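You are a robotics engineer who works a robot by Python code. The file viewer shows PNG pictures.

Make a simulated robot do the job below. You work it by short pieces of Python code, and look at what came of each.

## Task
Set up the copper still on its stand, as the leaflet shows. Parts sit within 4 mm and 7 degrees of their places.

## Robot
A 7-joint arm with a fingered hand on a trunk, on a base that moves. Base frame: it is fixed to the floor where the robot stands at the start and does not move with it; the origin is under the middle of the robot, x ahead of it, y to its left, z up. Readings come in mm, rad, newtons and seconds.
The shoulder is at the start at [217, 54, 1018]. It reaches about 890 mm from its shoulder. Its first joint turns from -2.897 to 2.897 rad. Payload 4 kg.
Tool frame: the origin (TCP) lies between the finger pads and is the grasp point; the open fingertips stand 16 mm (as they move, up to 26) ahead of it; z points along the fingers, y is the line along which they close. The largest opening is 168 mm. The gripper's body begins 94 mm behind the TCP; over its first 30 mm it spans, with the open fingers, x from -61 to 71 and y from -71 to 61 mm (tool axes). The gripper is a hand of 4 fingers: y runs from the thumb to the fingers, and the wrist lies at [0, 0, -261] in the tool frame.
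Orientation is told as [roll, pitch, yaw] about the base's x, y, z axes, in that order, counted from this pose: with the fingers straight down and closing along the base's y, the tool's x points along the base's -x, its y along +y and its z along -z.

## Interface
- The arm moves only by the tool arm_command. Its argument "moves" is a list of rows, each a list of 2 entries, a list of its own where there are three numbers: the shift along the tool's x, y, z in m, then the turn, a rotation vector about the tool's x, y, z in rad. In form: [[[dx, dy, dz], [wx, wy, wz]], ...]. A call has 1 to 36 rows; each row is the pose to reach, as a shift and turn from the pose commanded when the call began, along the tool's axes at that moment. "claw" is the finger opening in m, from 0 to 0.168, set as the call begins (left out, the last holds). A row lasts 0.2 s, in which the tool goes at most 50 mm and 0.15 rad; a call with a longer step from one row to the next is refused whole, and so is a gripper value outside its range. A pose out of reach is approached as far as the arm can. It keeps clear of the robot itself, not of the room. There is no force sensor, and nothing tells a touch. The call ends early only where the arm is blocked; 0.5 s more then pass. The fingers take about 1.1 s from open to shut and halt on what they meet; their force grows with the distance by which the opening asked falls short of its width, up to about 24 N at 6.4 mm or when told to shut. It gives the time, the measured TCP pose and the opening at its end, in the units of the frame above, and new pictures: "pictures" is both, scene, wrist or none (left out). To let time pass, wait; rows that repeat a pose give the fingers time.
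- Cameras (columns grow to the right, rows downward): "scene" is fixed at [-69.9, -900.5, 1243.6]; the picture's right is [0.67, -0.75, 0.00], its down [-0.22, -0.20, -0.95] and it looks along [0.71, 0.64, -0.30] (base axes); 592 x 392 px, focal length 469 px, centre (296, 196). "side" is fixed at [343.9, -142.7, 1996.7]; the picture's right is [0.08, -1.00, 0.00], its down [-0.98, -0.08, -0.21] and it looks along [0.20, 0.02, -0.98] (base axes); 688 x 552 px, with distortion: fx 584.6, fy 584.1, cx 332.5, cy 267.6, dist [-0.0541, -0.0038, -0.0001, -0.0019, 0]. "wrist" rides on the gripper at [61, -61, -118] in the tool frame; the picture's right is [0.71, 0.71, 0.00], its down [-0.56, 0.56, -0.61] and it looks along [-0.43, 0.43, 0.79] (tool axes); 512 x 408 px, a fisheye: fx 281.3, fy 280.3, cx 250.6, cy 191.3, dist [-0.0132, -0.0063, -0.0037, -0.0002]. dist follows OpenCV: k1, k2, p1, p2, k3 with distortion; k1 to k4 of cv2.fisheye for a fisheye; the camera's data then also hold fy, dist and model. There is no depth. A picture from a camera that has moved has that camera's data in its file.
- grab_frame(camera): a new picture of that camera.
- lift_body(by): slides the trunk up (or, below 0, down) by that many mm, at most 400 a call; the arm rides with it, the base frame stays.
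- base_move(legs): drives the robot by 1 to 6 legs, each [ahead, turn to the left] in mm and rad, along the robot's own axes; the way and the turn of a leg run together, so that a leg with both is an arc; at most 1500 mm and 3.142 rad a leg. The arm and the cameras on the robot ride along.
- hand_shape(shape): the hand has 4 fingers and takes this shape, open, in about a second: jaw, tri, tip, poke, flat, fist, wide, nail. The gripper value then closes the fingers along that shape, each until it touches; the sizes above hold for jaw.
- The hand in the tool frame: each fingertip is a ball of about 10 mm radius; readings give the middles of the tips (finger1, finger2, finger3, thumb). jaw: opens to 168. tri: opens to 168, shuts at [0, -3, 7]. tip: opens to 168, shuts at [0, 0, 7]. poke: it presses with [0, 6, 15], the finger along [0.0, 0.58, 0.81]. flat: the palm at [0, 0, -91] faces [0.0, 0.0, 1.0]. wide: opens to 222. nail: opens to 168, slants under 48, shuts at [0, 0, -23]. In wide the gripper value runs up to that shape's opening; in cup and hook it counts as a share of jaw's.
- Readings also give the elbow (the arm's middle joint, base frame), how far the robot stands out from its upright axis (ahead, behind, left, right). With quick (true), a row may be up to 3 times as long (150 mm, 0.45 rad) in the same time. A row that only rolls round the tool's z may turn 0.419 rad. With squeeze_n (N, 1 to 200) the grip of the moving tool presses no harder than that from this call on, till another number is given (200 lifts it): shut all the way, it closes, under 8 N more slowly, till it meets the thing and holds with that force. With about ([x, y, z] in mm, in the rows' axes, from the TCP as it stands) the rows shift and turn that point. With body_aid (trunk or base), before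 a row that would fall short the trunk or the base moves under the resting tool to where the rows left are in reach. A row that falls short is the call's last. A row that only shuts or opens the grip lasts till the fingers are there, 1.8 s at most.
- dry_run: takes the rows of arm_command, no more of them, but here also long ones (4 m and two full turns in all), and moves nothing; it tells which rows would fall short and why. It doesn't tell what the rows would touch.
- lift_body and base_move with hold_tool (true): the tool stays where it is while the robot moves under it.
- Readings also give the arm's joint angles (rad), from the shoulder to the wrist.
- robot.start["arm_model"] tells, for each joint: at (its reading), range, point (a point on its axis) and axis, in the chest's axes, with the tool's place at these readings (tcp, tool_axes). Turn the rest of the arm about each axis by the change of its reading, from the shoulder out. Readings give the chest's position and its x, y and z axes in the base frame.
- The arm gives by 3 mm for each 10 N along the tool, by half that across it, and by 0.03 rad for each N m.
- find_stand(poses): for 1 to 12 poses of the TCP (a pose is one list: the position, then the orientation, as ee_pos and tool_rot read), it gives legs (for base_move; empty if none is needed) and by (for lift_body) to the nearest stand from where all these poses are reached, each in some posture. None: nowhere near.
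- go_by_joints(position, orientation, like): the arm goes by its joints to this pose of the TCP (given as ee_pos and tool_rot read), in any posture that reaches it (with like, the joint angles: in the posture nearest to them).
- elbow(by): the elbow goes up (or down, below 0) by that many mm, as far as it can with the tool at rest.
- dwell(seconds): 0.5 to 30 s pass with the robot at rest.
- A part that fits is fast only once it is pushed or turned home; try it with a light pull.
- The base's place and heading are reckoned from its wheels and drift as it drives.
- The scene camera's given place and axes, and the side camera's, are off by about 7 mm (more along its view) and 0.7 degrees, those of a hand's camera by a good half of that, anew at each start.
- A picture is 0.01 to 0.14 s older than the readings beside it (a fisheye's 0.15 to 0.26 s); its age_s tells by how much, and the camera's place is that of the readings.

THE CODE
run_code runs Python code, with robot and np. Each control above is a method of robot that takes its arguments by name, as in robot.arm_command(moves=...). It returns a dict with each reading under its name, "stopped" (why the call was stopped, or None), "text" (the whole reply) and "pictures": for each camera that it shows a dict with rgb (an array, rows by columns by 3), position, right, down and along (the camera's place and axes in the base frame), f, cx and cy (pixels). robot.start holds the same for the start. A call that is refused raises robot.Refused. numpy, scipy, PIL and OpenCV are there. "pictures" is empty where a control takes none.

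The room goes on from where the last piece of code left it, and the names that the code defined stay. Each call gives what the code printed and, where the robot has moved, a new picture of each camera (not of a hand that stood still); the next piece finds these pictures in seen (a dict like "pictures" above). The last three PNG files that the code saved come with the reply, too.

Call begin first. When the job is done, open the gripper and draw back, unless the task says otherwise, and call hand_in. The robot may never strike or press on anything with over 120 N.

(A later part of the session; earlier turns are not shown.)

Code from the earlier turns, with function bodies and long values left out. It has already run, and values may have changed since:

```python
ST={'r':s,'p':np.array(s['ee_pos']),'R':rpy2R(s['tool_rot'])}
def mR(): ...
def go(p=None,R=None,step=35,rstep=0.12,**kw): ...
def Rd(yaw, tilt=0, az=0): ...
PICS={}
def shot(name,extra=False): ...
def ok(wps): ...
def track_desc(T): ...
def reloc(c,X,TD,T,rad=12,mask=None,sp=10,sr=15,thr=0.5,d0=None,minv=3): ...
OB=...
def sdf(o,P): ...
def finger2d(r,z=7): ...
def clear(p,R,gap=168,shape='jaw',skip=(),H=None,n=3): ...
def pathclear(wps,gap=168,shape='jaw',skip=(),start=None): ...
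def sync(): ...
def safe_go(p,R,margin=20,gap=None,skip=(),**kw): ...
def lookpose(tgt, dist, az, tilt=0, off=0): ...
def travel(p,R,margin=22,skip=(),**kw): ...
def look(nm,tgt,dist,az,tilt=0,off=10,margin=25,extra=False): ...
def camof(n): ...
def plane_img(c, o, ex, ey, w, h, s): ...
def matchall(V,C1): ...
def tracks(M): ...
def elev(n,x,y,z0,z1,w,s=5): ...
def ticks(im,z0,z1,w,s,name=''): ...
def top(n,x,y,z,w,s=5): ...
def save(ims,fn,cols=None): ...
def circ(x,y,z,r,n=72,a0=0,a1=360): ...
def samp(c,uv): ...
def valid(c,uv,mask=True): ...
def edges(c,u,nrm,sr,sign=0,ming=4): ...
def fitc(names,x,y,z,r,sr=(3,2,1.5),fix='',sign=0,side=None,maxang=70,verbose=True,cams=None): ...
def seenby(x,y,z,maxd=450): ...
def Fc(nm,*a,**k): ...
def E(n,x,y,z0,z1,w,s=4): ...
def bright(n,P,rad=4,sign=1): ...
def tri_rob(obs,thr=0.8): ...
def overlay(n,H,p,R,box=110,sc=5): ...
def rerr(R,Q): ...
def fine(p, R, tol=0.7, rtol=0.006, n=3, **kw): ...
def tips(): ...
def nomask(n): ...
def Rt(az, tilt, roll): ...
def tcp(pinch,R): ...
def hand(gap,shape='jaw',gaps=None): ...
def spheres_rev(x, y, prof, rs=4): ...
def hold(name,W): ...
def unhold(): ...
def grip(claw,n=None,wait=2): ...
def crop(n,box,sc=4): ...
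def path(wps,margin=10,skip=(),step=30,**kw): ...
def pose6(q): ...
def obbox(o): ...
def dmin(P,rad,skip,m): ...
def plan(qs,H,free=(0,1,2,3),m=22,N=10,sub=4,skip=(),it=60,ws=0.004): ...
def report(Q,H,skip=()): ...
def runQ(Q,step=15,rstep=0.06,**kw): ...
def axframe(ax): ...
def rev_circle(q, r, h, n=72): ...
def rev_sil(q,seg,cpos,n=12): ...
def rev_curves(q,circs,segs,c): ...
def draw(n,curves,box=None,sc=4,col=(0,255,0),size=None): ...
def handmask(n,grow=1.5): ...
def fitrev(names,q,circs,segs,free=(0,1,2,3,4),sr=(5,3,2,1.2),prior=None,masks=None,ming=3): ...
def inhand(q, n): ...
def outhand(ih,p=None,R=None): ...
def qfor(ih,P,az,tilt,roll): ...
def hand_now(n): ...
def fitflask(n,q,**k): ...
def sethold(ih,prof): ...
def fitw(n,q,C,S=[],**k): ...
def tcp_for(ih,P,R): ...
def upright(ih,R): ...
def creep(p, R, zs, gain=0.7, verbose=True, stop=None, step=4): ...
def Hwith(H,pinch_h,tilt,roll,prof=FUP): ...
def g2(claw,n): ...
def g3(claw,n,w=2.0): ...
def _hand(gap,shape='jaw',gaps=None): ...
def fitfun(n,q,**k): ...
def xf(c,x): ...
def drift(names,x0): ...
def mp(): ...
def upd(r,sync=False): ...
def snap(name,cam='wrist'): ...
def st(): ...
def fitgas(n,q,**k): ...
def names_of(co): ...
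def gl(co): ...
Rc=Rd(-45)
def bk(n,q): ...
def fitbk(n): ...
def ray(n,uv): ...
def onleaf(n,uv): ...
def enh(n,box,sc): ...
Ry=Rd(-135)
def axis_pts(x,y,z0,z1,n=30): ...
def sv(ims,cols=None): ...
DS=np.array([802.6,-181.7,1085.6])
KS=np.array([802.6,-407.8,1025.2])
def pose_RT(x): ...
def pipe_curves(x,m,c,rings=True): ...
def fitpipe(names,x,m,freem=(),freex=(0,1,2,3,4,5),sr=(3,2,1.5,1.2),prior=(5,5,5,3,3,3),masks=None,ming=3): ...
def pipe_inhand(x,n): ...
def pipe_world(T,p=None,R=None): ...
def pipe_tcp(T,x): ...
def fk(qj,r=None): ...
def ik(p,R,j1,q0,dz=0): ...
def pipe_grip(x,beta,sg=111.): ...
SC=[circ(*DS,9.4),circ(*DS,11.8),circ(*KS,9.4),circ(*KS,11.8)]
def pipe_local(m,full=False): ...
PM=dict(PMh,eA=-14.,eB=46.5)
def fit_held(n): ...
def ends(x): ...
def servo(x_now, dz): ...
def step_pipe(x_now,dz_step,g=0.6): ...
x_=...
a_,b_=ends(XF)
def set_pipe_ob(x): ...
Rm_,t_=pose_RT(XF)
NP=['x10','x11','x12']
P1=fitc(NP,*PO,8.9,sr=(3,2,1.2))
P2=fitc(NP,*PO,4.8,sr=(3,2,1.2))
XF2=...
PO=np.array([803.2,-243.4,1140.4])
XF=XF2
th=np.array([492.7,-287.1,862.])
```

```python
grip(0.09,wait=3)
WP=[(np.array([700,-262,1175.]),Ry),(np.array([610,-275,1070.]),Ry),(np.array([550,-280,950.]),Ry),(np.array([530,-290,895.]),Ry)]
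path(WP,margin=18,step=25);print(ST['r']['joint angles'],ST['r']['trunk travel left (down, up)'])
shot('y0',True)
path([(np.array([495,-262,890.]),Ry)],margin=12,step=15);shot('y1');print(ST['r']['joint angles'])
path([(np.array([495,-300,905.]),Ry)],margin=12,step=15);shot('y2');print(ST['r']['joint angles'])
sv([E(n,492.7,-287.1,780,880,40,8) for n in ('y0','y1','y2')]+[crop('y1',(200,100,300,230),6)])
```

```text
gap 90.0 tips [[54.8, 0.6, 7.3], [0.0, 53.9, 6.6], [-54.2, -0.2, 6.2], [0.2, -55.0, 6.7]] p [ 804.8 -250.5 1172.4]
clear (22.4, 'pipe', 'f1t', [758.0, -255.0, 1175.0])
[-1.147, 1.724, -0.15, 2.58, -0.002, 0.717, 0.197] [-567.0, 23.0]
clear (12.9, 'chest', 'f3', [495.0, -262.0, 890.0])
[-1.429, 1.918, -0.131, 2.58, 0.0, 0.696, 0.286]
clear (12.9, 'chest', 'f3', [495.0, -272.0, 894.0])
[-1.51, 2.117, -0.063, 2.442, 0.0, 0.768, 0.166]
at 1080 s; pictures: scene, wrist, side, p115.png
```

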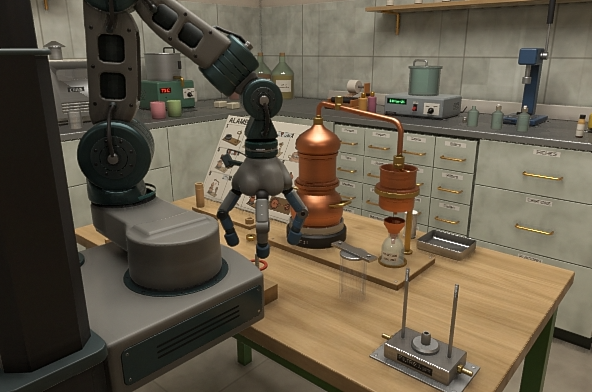

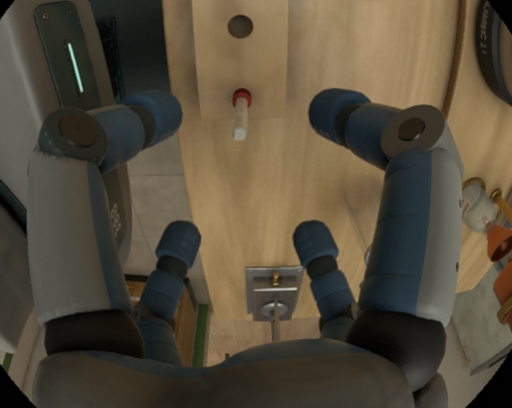

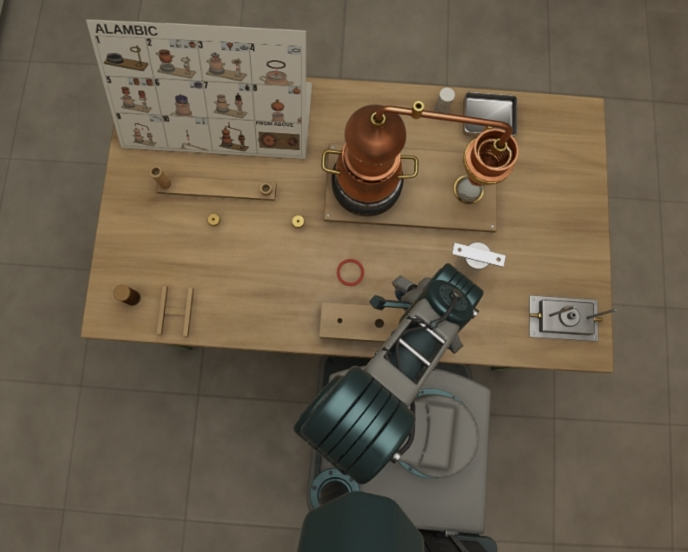

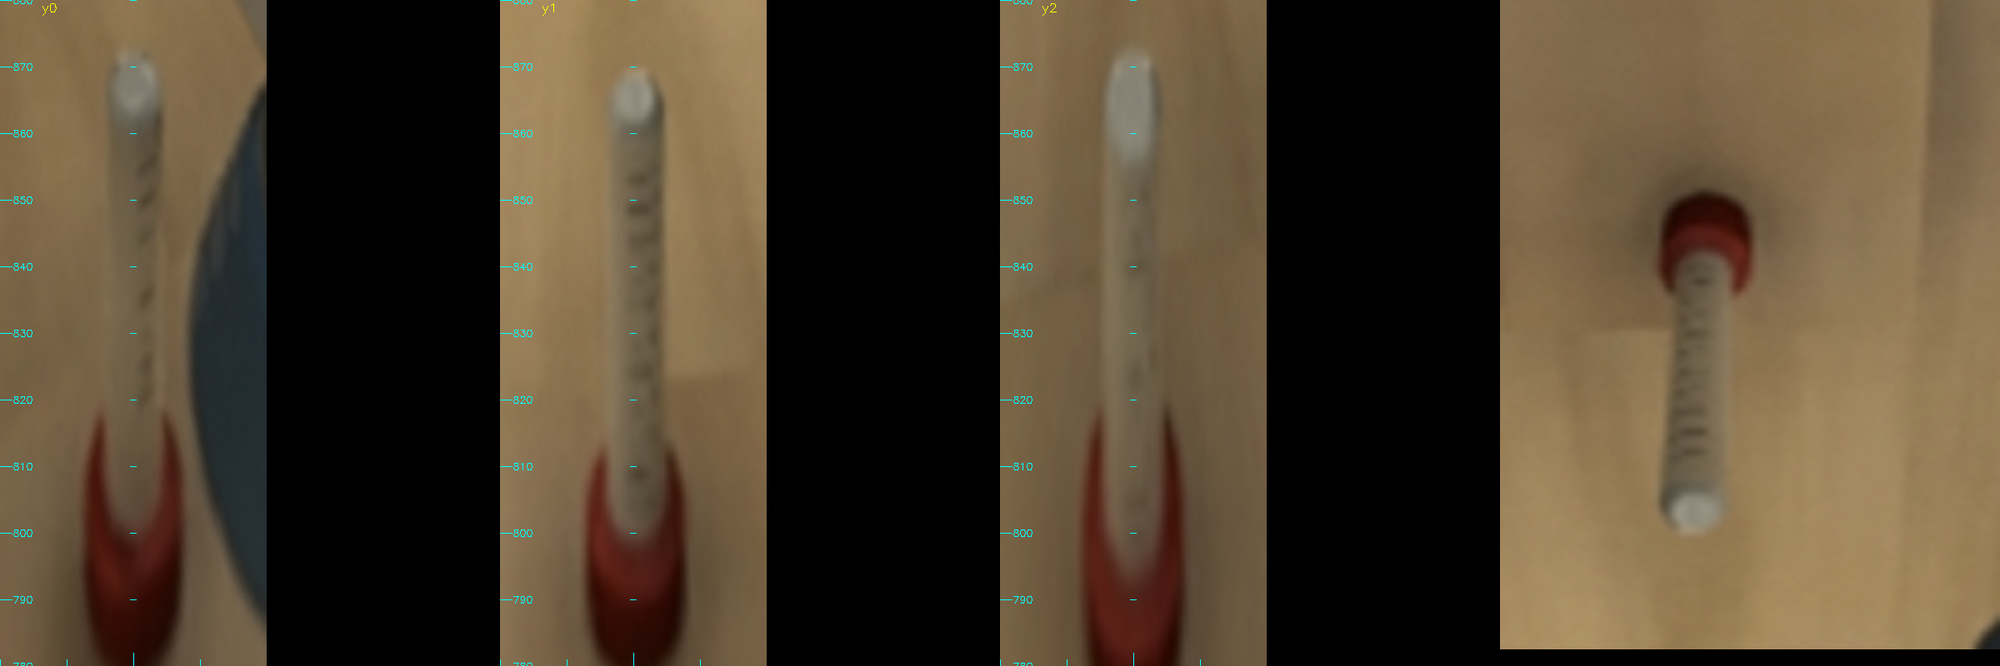

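```python
grip(0.044,wait=3)
pth=np.array([492.8,-287.0,843.])
print(ok([(pth+[0,0,50],Ry),(pth,Ry),(pth+[0,0,45],Ry)])[0],clear(pth,Ry,44))
go(pth+[0,0,52],Ry,step=10)
creep(pth,Ry,pth[2]+np.array([42,28,15,6,2,0]),gain=0.6,step=6)
print(mp()-pth,ST['r']['joint angles'],ST['r']['trunk travel left (down, up)'])
shot('y3',True)
ax_=axis_pts(492.8,-287,794,866,10)
sv([draw('y3',[ax_],(170,90,330,260),5)])
```

```text
gap 43.2 tips [[30.9, -0.2, 7.0], [0.2, 31.2, 7.2], [-31.9, 0.5, 7.4], [-0.2, -30.4, 7.1]] p [ 497.5 -300.9  903.6]
True [(16.7, 'thermo', 'f3t'), (18.9, 'chest', 'palm'), (31.0, 'block', 'f1t')]
z 885.0 lag -1.1 exy [0.9 0.7] rot [2.1 5.  2.2] tipz [7.  7.2 7.4 6.9] gap 43.2
z 871.0 lag -1.2 exy [ 0.  -1.5] rot [-4.9 -3.5  0.2] tipz [7.  7.2 7.4 6.9] gap 43.2
z 858.0 lag -1.7 exy [-0.2 -0.6] rot [-4.9 -3.5  1.2] tipz [7.  7.2 7.4 6.9] gap 43.2
z 849.0 lag 0.3 exy [-1.4 -0.3] rot [2.8 5.7 2.2] tipz [7.  7.2 7.4 6.9] gap 43.2
z 845.0 lag -0.3 exy [0.  0.1] rot [4.2 4.2 2.2] tipz [7.  7.2 7.4 6.9] gap 43.2
z 843.0 lag -1.8 exy [-0.2  1. ] rot [ 2.1 -4.9  2.2] tipz [7.  7.2 7.4 6.9] gap 43.2
[-0.2  1.  -1.8] [-1.613, 2.149, 0.15, 2.489, -0.005, 0.501, 0.241] [-567.0, 23.0]
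at 1088 s; pictures: scene, wrist, side, p116.png
```

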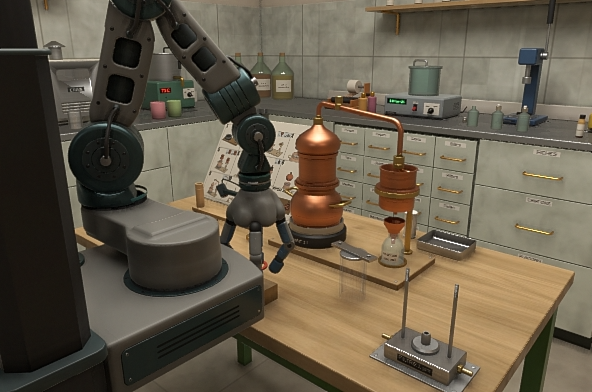

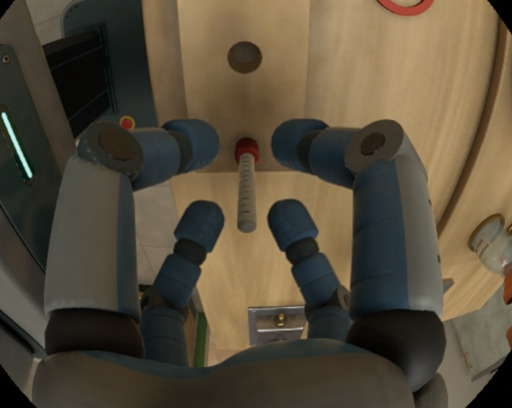

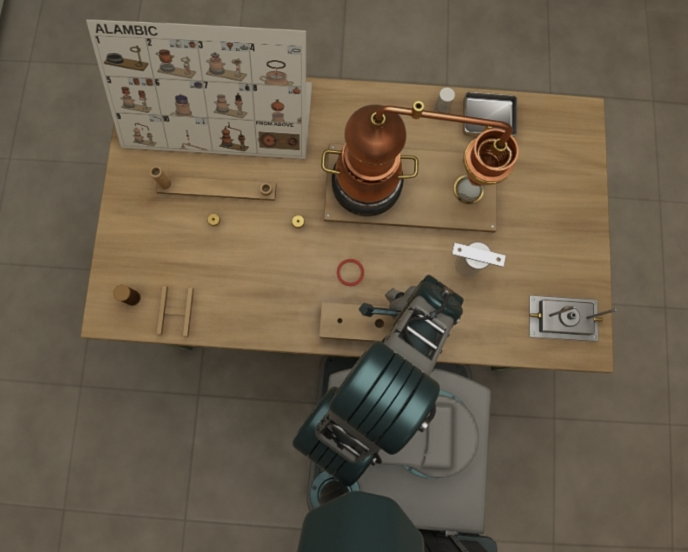

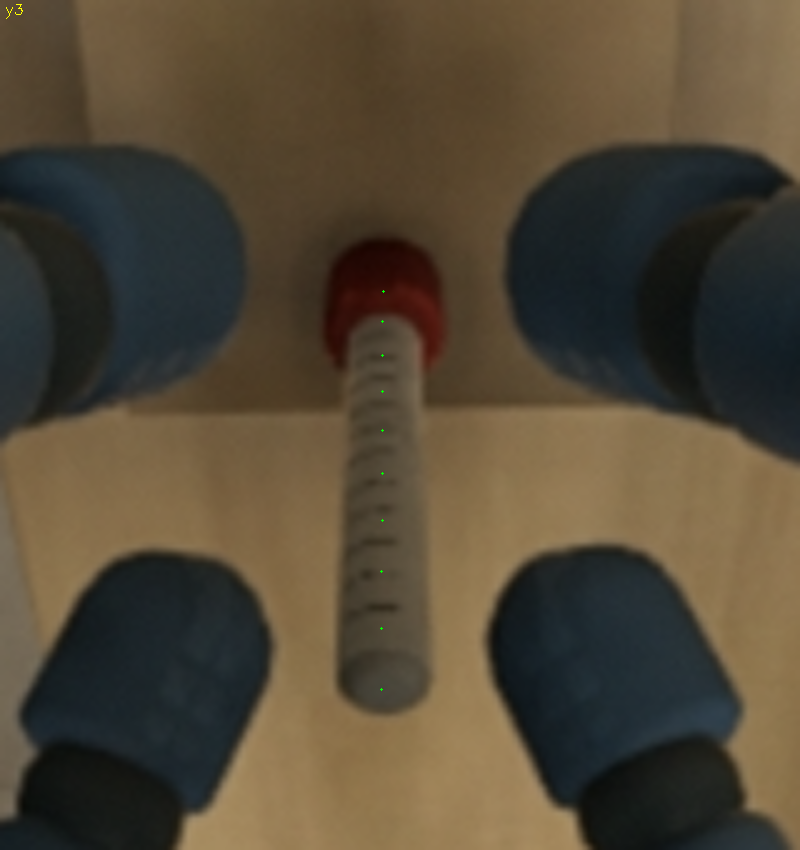

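```python
grip(0.0,4,wait=8)
shot('y4',True)
grip(0.0,7,wait=3)
shot('y5')
sv([draw(n,[ax_],(190,100,310,260),5) for n in ('y4','y5')])
```

```text
gap 1.3 tips [[11.9, 0.5, 6.3], [-0.4, 12.3, 8.4], [-11.3, -0.3, 7.1], [-0.1, -9.7, 7.1]] p [ 492.8 -285.8  840.9]
gap 0.9 tips [[11.9, 0.5, 6.3], [0.1, 11.4, 7.4], [-11.3, -0.3, 7.1], [-0.1, -9.7, 7.1]] p [ 492.7 -285.8  840.8]
at 1093 s; pictures: scene, wrist, side, p117.png
```

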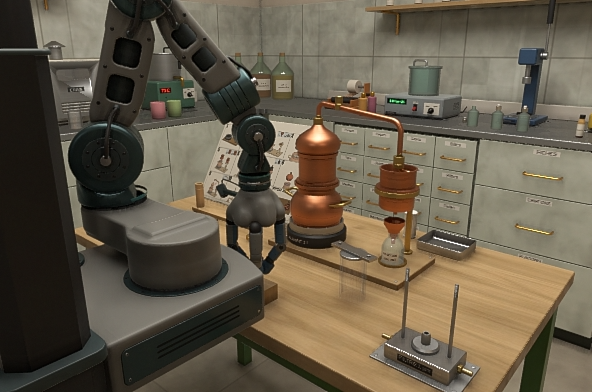

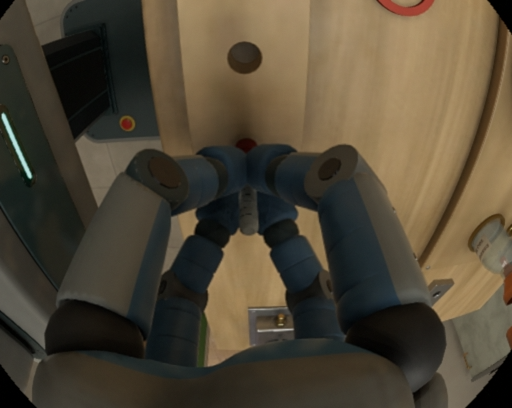

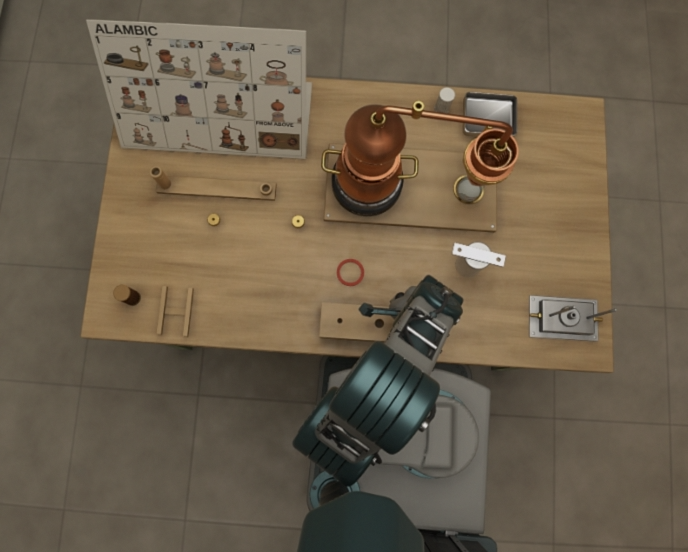

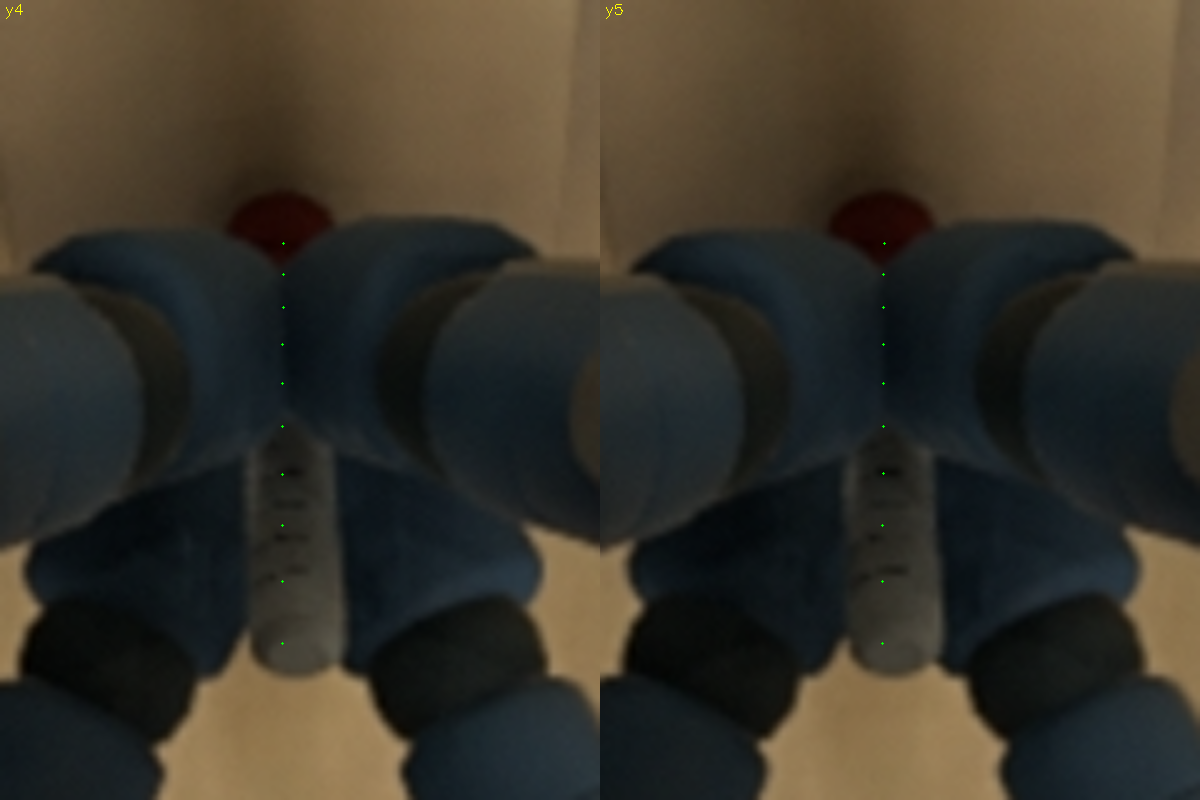

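```python
pl=np.r_[mp()[:2],843.]
creep(pl,Ry,pl[2]+np.array([4,10]),gain=0.3,step=3)
shot('y6')
creep(pl,Ry,pl[2]+np.array([17,24,32,42]),gain=0.3,step=4)
shot('y7',True);print(tips())
sv([crop(n,(200,90,300,250),6) for n in ('y5','y6','y7')])
```

```text
z 847.0 lag -2.2 exy [ 0.6 -0.3] rot [-0.7 -2.1 -0.8] tipz [6.3 7.4 7.1 7.1] gap 0.9
z 853.0 lag -0.9 exy [ 0.7 -0.5] rot [ 2.1 -2.1 -0.8] tipz [6.3 7.4 7.1 7.1] gap 0.9
z 860.0 lag -1.1 exy [-1.3  0.4] rot [ 2.1 -2.1 -0.8] tipz [6.3 7.4 7.1 7.1] gap 1.3
z 867.0 lag -1.4 exy [ 1.6 -0.5] rot [ 2.1 -2.1  1.2] tipz [6.3 7.4 6.  7.1] gap 1.8
z 875.0 lag -1.6 exy [0.5 0.8] rot [ 0.7 -3.5 -0.8] tipz [6.3 7.4 6.9 7.1] gap 1.1
z 885.0 lag 0.3 exy [-1.4  0.8] rot [ 0.7 -3.5 -0.8] tipz [6.3 7.4 6.9 7.1] gap 1.1
[[ 11.9   0.5   6.3]
 [  0.1  11.4   7.4]
 [-10.6   0.5   6.9]
 [ -0.1  -9.7   7.1]]
at 1099 s; pictures: scene, wrist, side, p118.png
```

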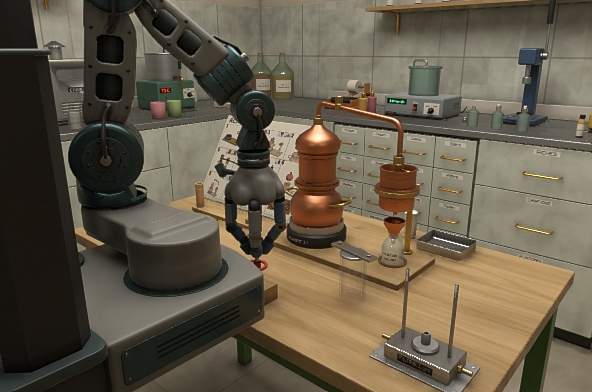

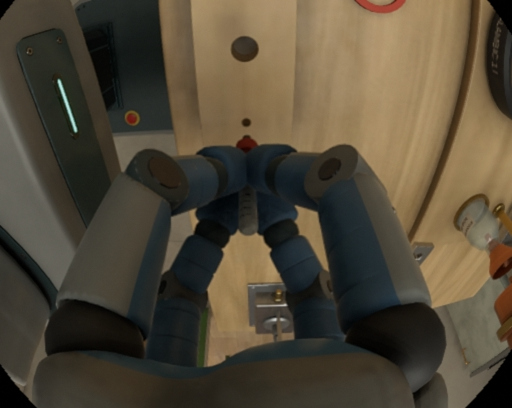

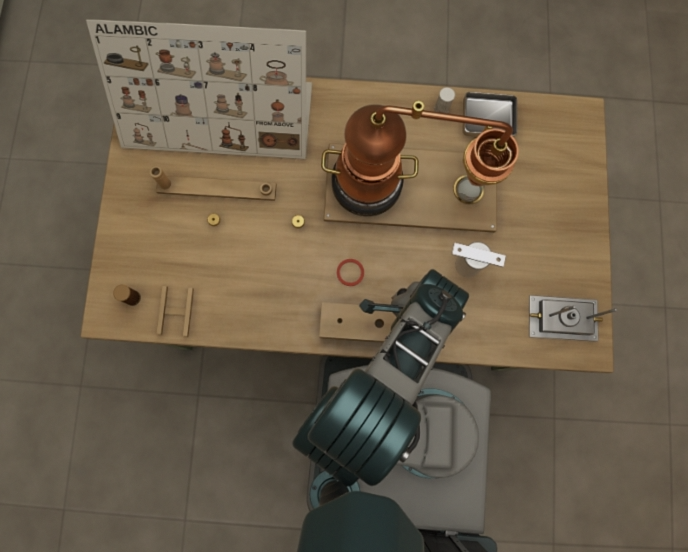

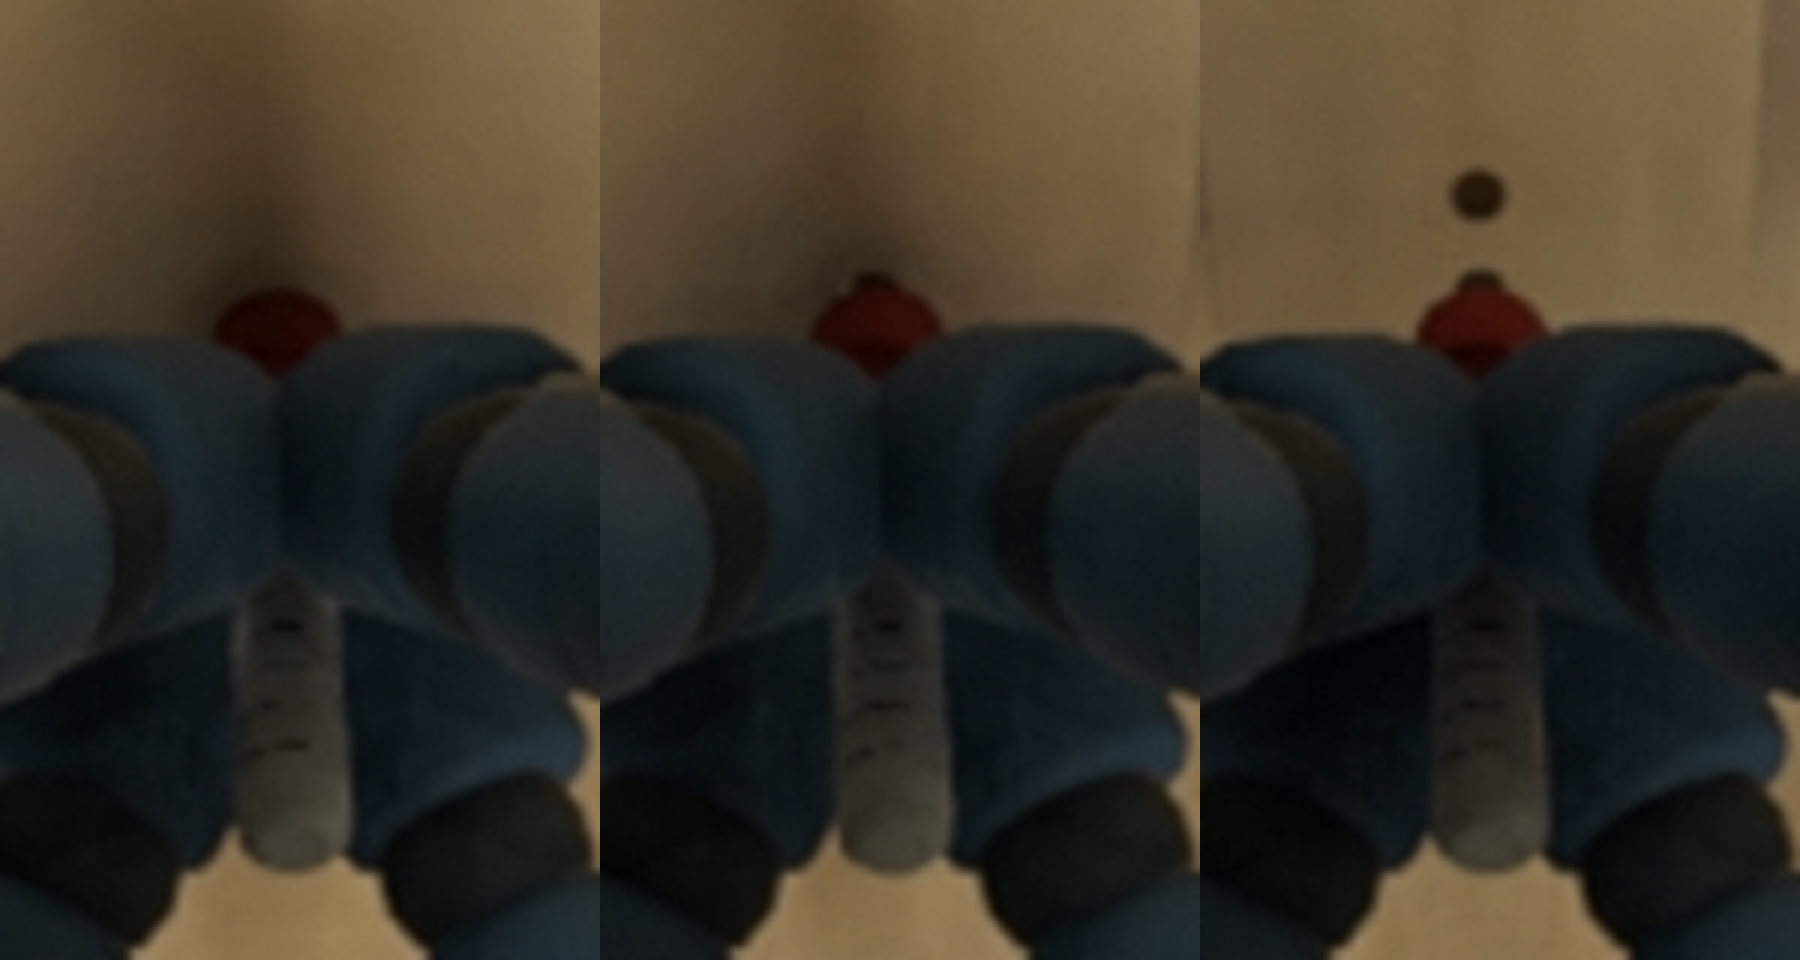

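```python
OB.pop('thermo')
IH=inhand([492.8,-287.0,793.8,0,0],'y5');print(IH)   # reference: underside of the collar
sethold(IH,[(3,-18),(3,-12),(3,-6),(7,3),(7,10),(4,20)])
WP=[(np.array([530,-283,930.]),Ry),(np.array([600,-270,1040.]),Ry),(np.array([680,-255,1150.]),Ry)]
path(WP,margin=12,step=18)
print(ST['r']['trunk travel left (down, up)'])
upl=ST['r']['trunk travel left (down, up)'][1]
if upl>6:
    z0=ST['r']['chest position'][2];pcmd=ST['p'].copy();Rcmd=ST['R'].copy()
    r=robot.lift_body(by=float(upl-2));upd(r);ST['p']=pcmd+[0,0,r['chest position'][2]-z0];ST['R']=Rcmd
    print(r['stopped'],mp(),ST['p'],r['trunk travel left (down, up)'])
pt=tcp_for(IH,PO,Ry);print(pt)
WP=[(np.r_[pt[0]-60,pt[1],1212],Ry)]
path(WP,margin=12,step=14)
print(ok([(np.r_[pt[:2],1215],Ry),(pt,Ry)])[1][:200],ST['r']['joint angles'])
shot('y8',True);qh=outhand(IH,PICS['y8']['tp'],PICS['y8']['tR']);print(qh)
sv([E('y8_scene',qh[0],qh[1],qh[2]-40,qh[2]+80,60,8),crop('y8',(200,90,300,250),6)])
```

```text
(array([-0.8,  0.9, 47.1]), array([ 0.,  0., -1.]))
clear (31.4, 'block', 'held', [499.0, -285.0, 894.0])
[-567.0, 23.0]
None [ 680.9 -255.  1167.7] [ 680. -255. 1172.] [-588.0, 2.0]
[ 803.1 -242.2 1187.5]
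clear (48.6, 'pipe', 'held', [743.0, -242.0, 1212.0])
every row is in reach
fingertips at the last pose, as now bent (base frame): [[817.0, -234.0, 1177.0], [817.0, -251.0, 1177.0], [801.0, -250.0, 1177.0], [802.0, -235.0, 1177.0]] [-0.981, 1.119, 0.279, 0.969, 0.003, 1.892, 0.634]
[ 745.7 -244.4 1162.7   -0.1   -0.1]
at 1107 s; pictures: scene, wrist, side, p119.png
```

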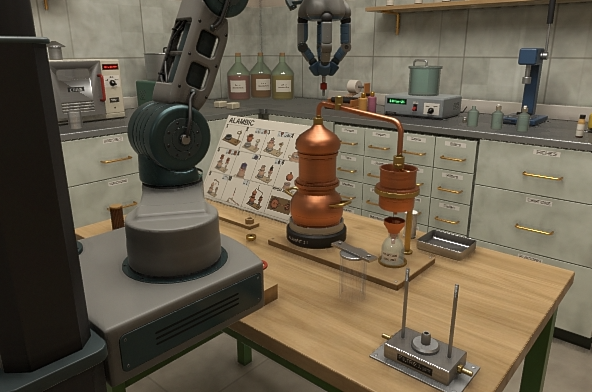

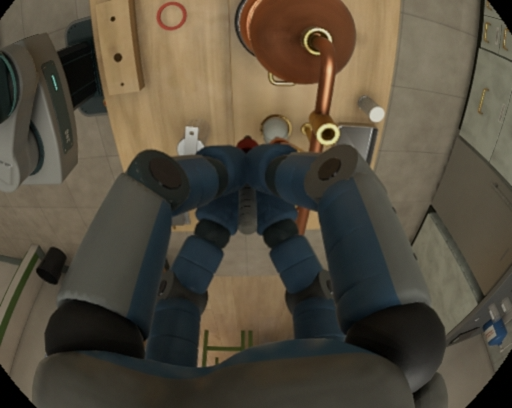

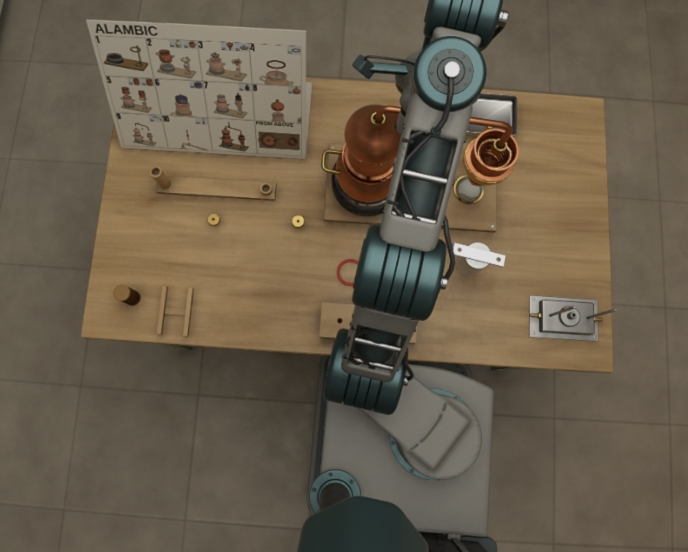

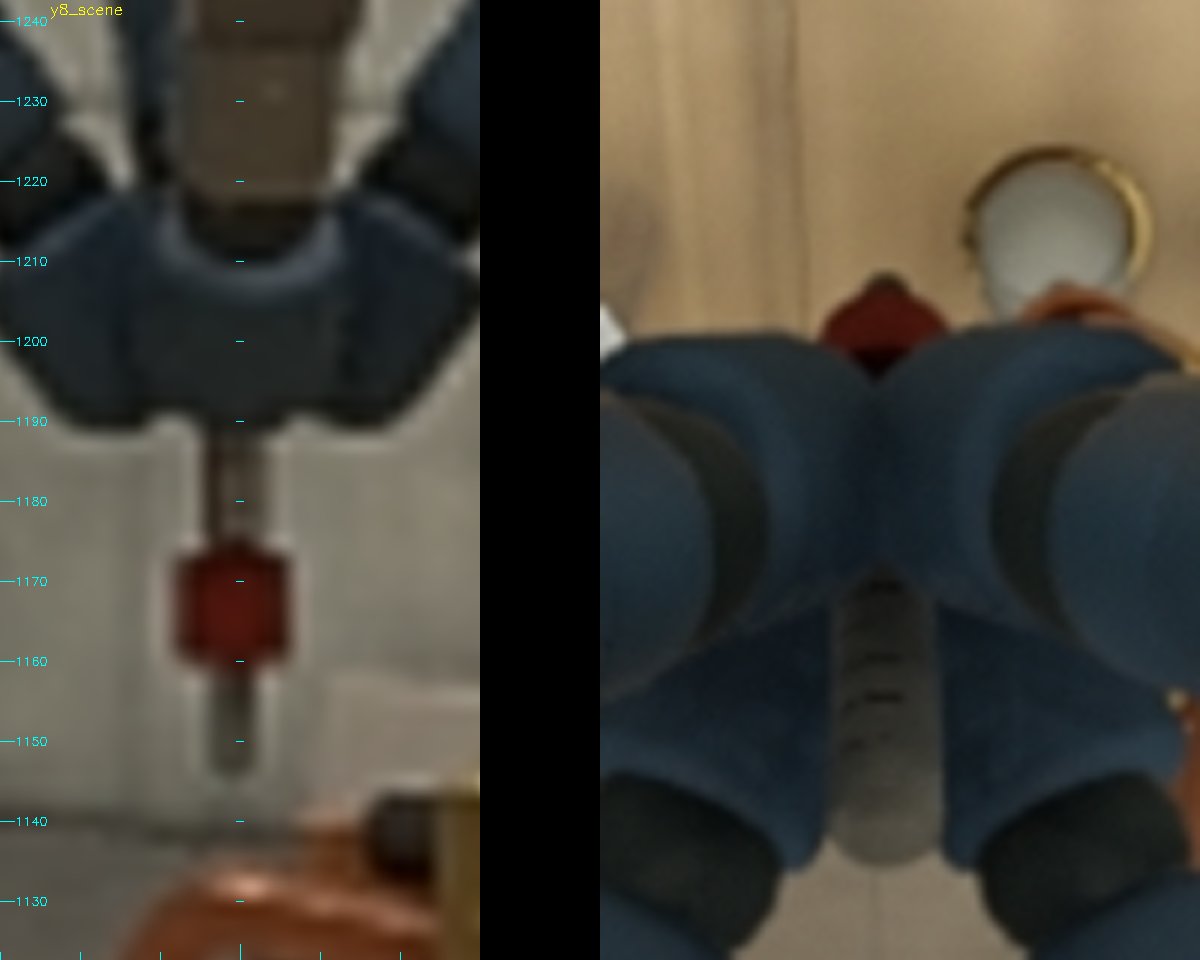

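```python
dzo=ST['p'][2]-mp()[2];print(dzo)
WP=[(ST['p']+[0,0,7],Ry),(np.r_[pt[:2],ST['p'][2]+7],Ry)]
print(ok(WP)[1][:150])
if ok(WP)[0]:
    for p_,R_ in WP: go(p_,R_,step=10)
    creep(pt,Ry,[ST['p'][2],ST['p'][2]-2],gain=0.6)
print(mp(),ST['r']['joint angles'])
shot('y9',True);qh=outhand(IH,PICS['y9']['tp'],PICS['y9']['tR']);print(qh)
def viewth(n):
    return [E(n+'_scene',PO[0],PO[1],1115,1200,44,11),draw(n,[circ(*PO,8.5),circ(*PO,5.2),axis_pts(PO[0],PO[1],1140.4,1170.4,7)],(215,105,280,170),14)]
sv(viewth('y9'))
```

```text
2.2000000000000455
every row is in reach
fingertips at the last pose, as now bent (base frame): [[817.0, -234.0, 1209.0], [817.0, -251.0, 1209.0], [801.0, -250.0, 1209.0
z 1219.0 lag -4.3 exy [-0.1  1.8] rot [ 0.7 -0.7 -0.8] tipz [6.2 7.4 6.9 7.1] gap 0.2
z 1217.0 lag -4.5 exy [ 0.5 -1. ] rot [ 2.1 -2.1 -0.8] tipz [6.2 7.4 6.9 7.1] gap 1.2
[ 803.6 -243.2 1212.5] [-0.738, 0.796, 0.445, 0.709, 0.005, 1.984, 0.712]
[ 803.8 -244.3 1165.4   -0.1   -0.1]
at 1112 s; pictures: scene, wrist, side, p120.png
```

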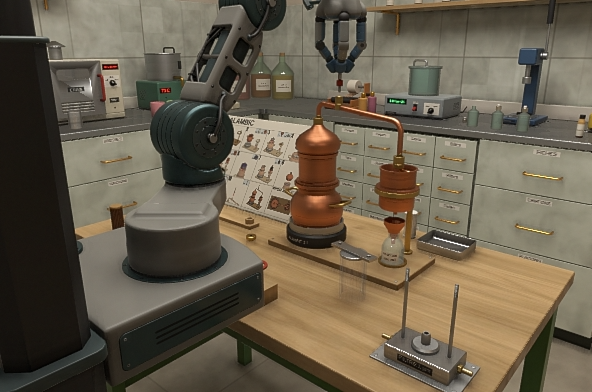

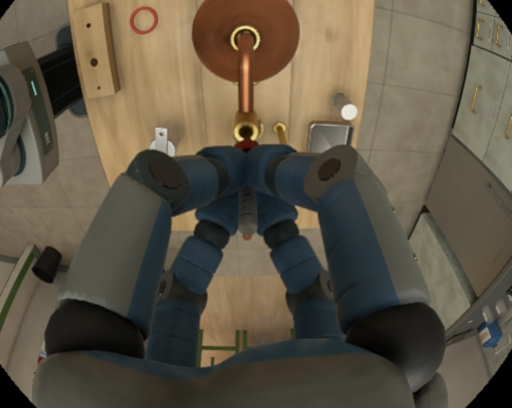

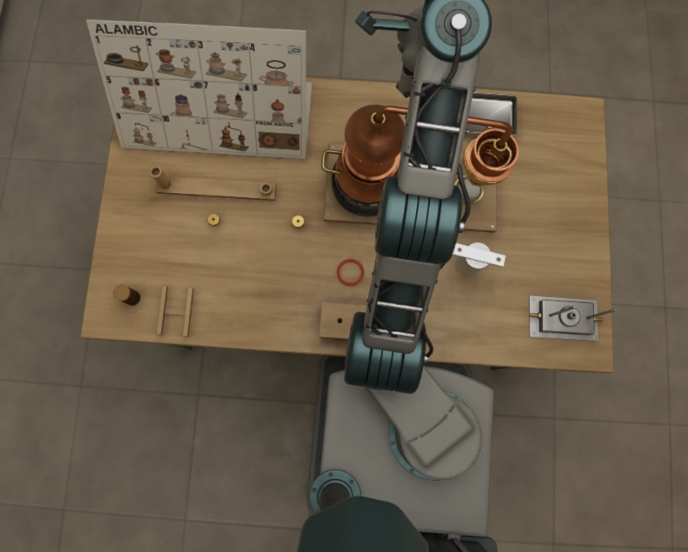

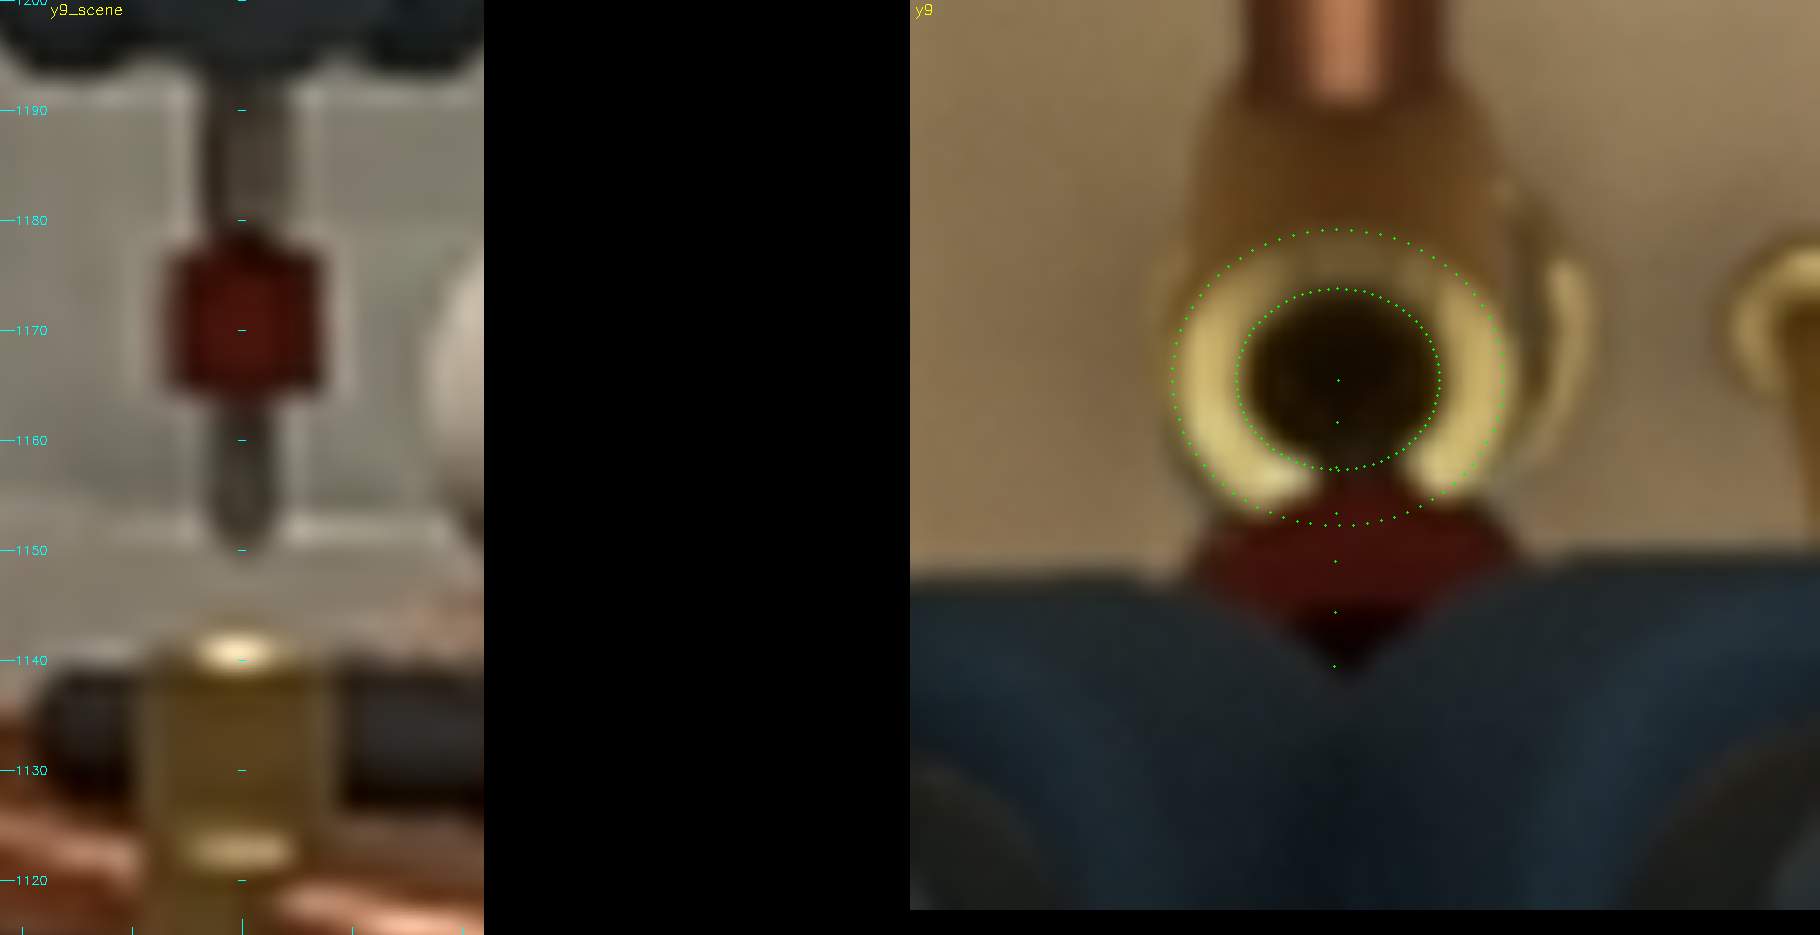

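```python
go(ST['p']+[-0.6,0.1,-3.5],ST['R'],step=2);print(mp())
go(ST['p']+[0,0,-3.5],ST['R'],step=2);print(mp())
shot('y10',True);print(outhand(IH,PICS['y10']['tp'],PICS['y10']['tR']))
sv(viewth('y10'))
```

```text
[ 802.8 -242.6 1210.5]
[ 804.4 -241.7 1208. ]
[ 804.8 -242.9 1161.    -0.1   -0.1]
at 1114 s; pictures: scene, wrist, side, p121.png
```

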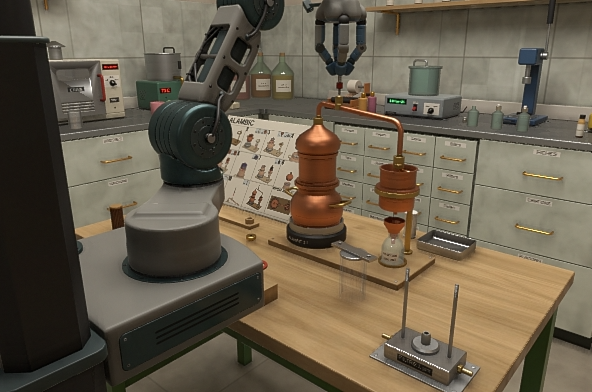

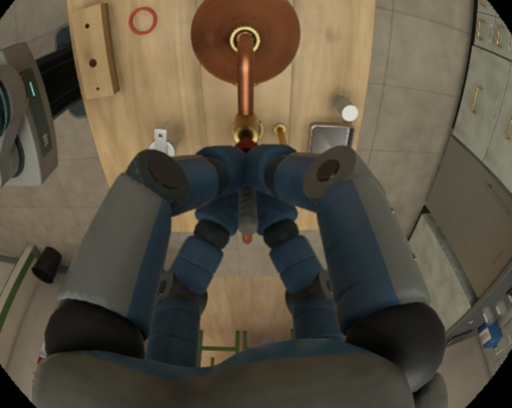

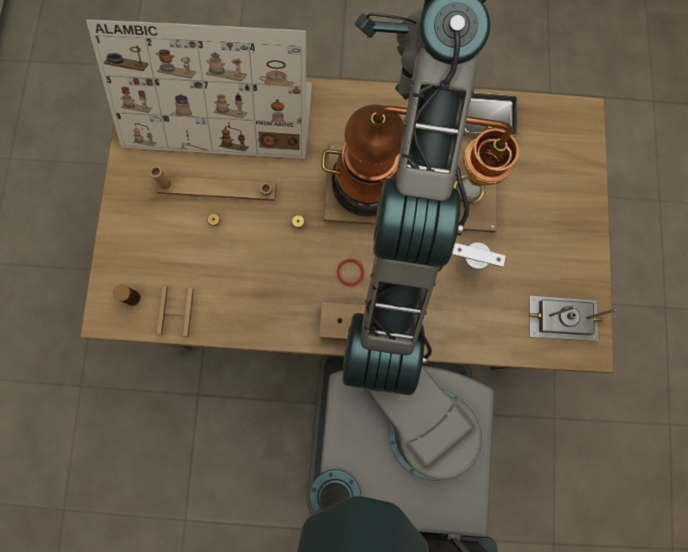

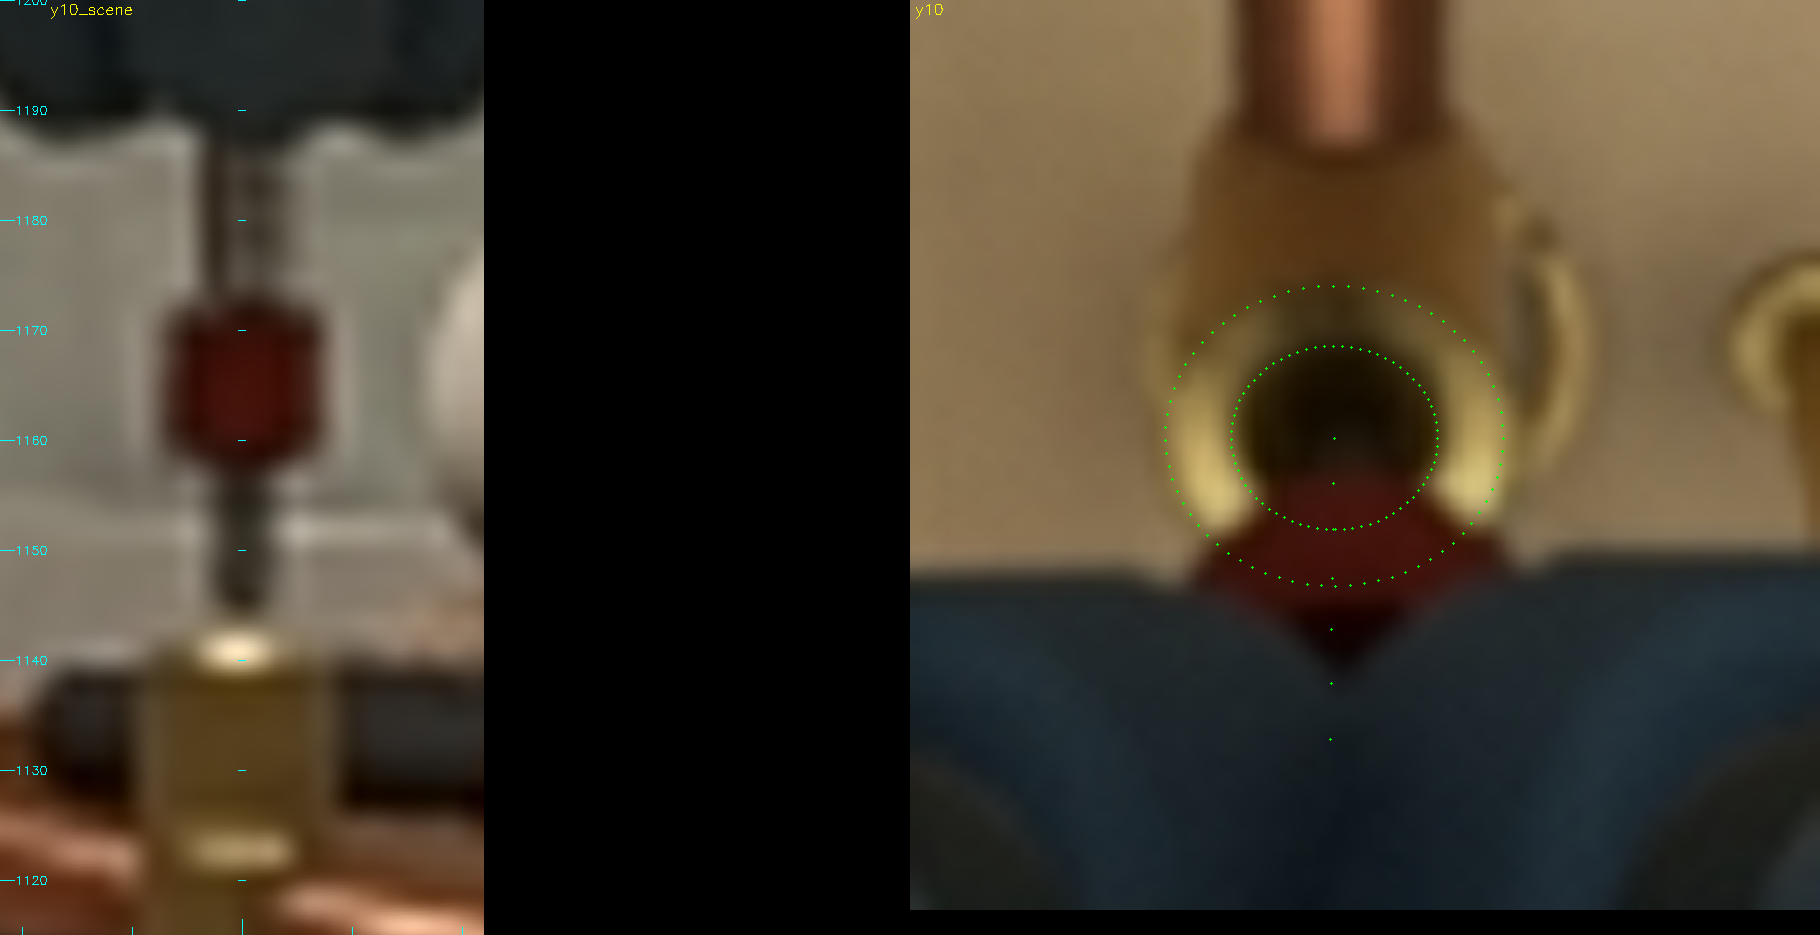

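```python
go(ST['p']+[-0.2,0,-4.5],ST['R'],step=1.5);print(mp())
go(ST['p']+[0,0,-4.5],ST['R'],step=1.5);print(mp())
shot('y11',True);print(outhand(IH,PICS['y11']['tp'],PICS['y11']['tR']))
sv(viewth('y11')+[crop('y11',(215,170,280,245),10)])
```

```text
[ 803.8 -242.8 1202.8]
[ 803.5 -242.2 1198.1]
[ 803.6 -243.4 1150.9   -0.1   -0.1]
at 1117 s; pictures: scene, wrist, side, p122.png
```

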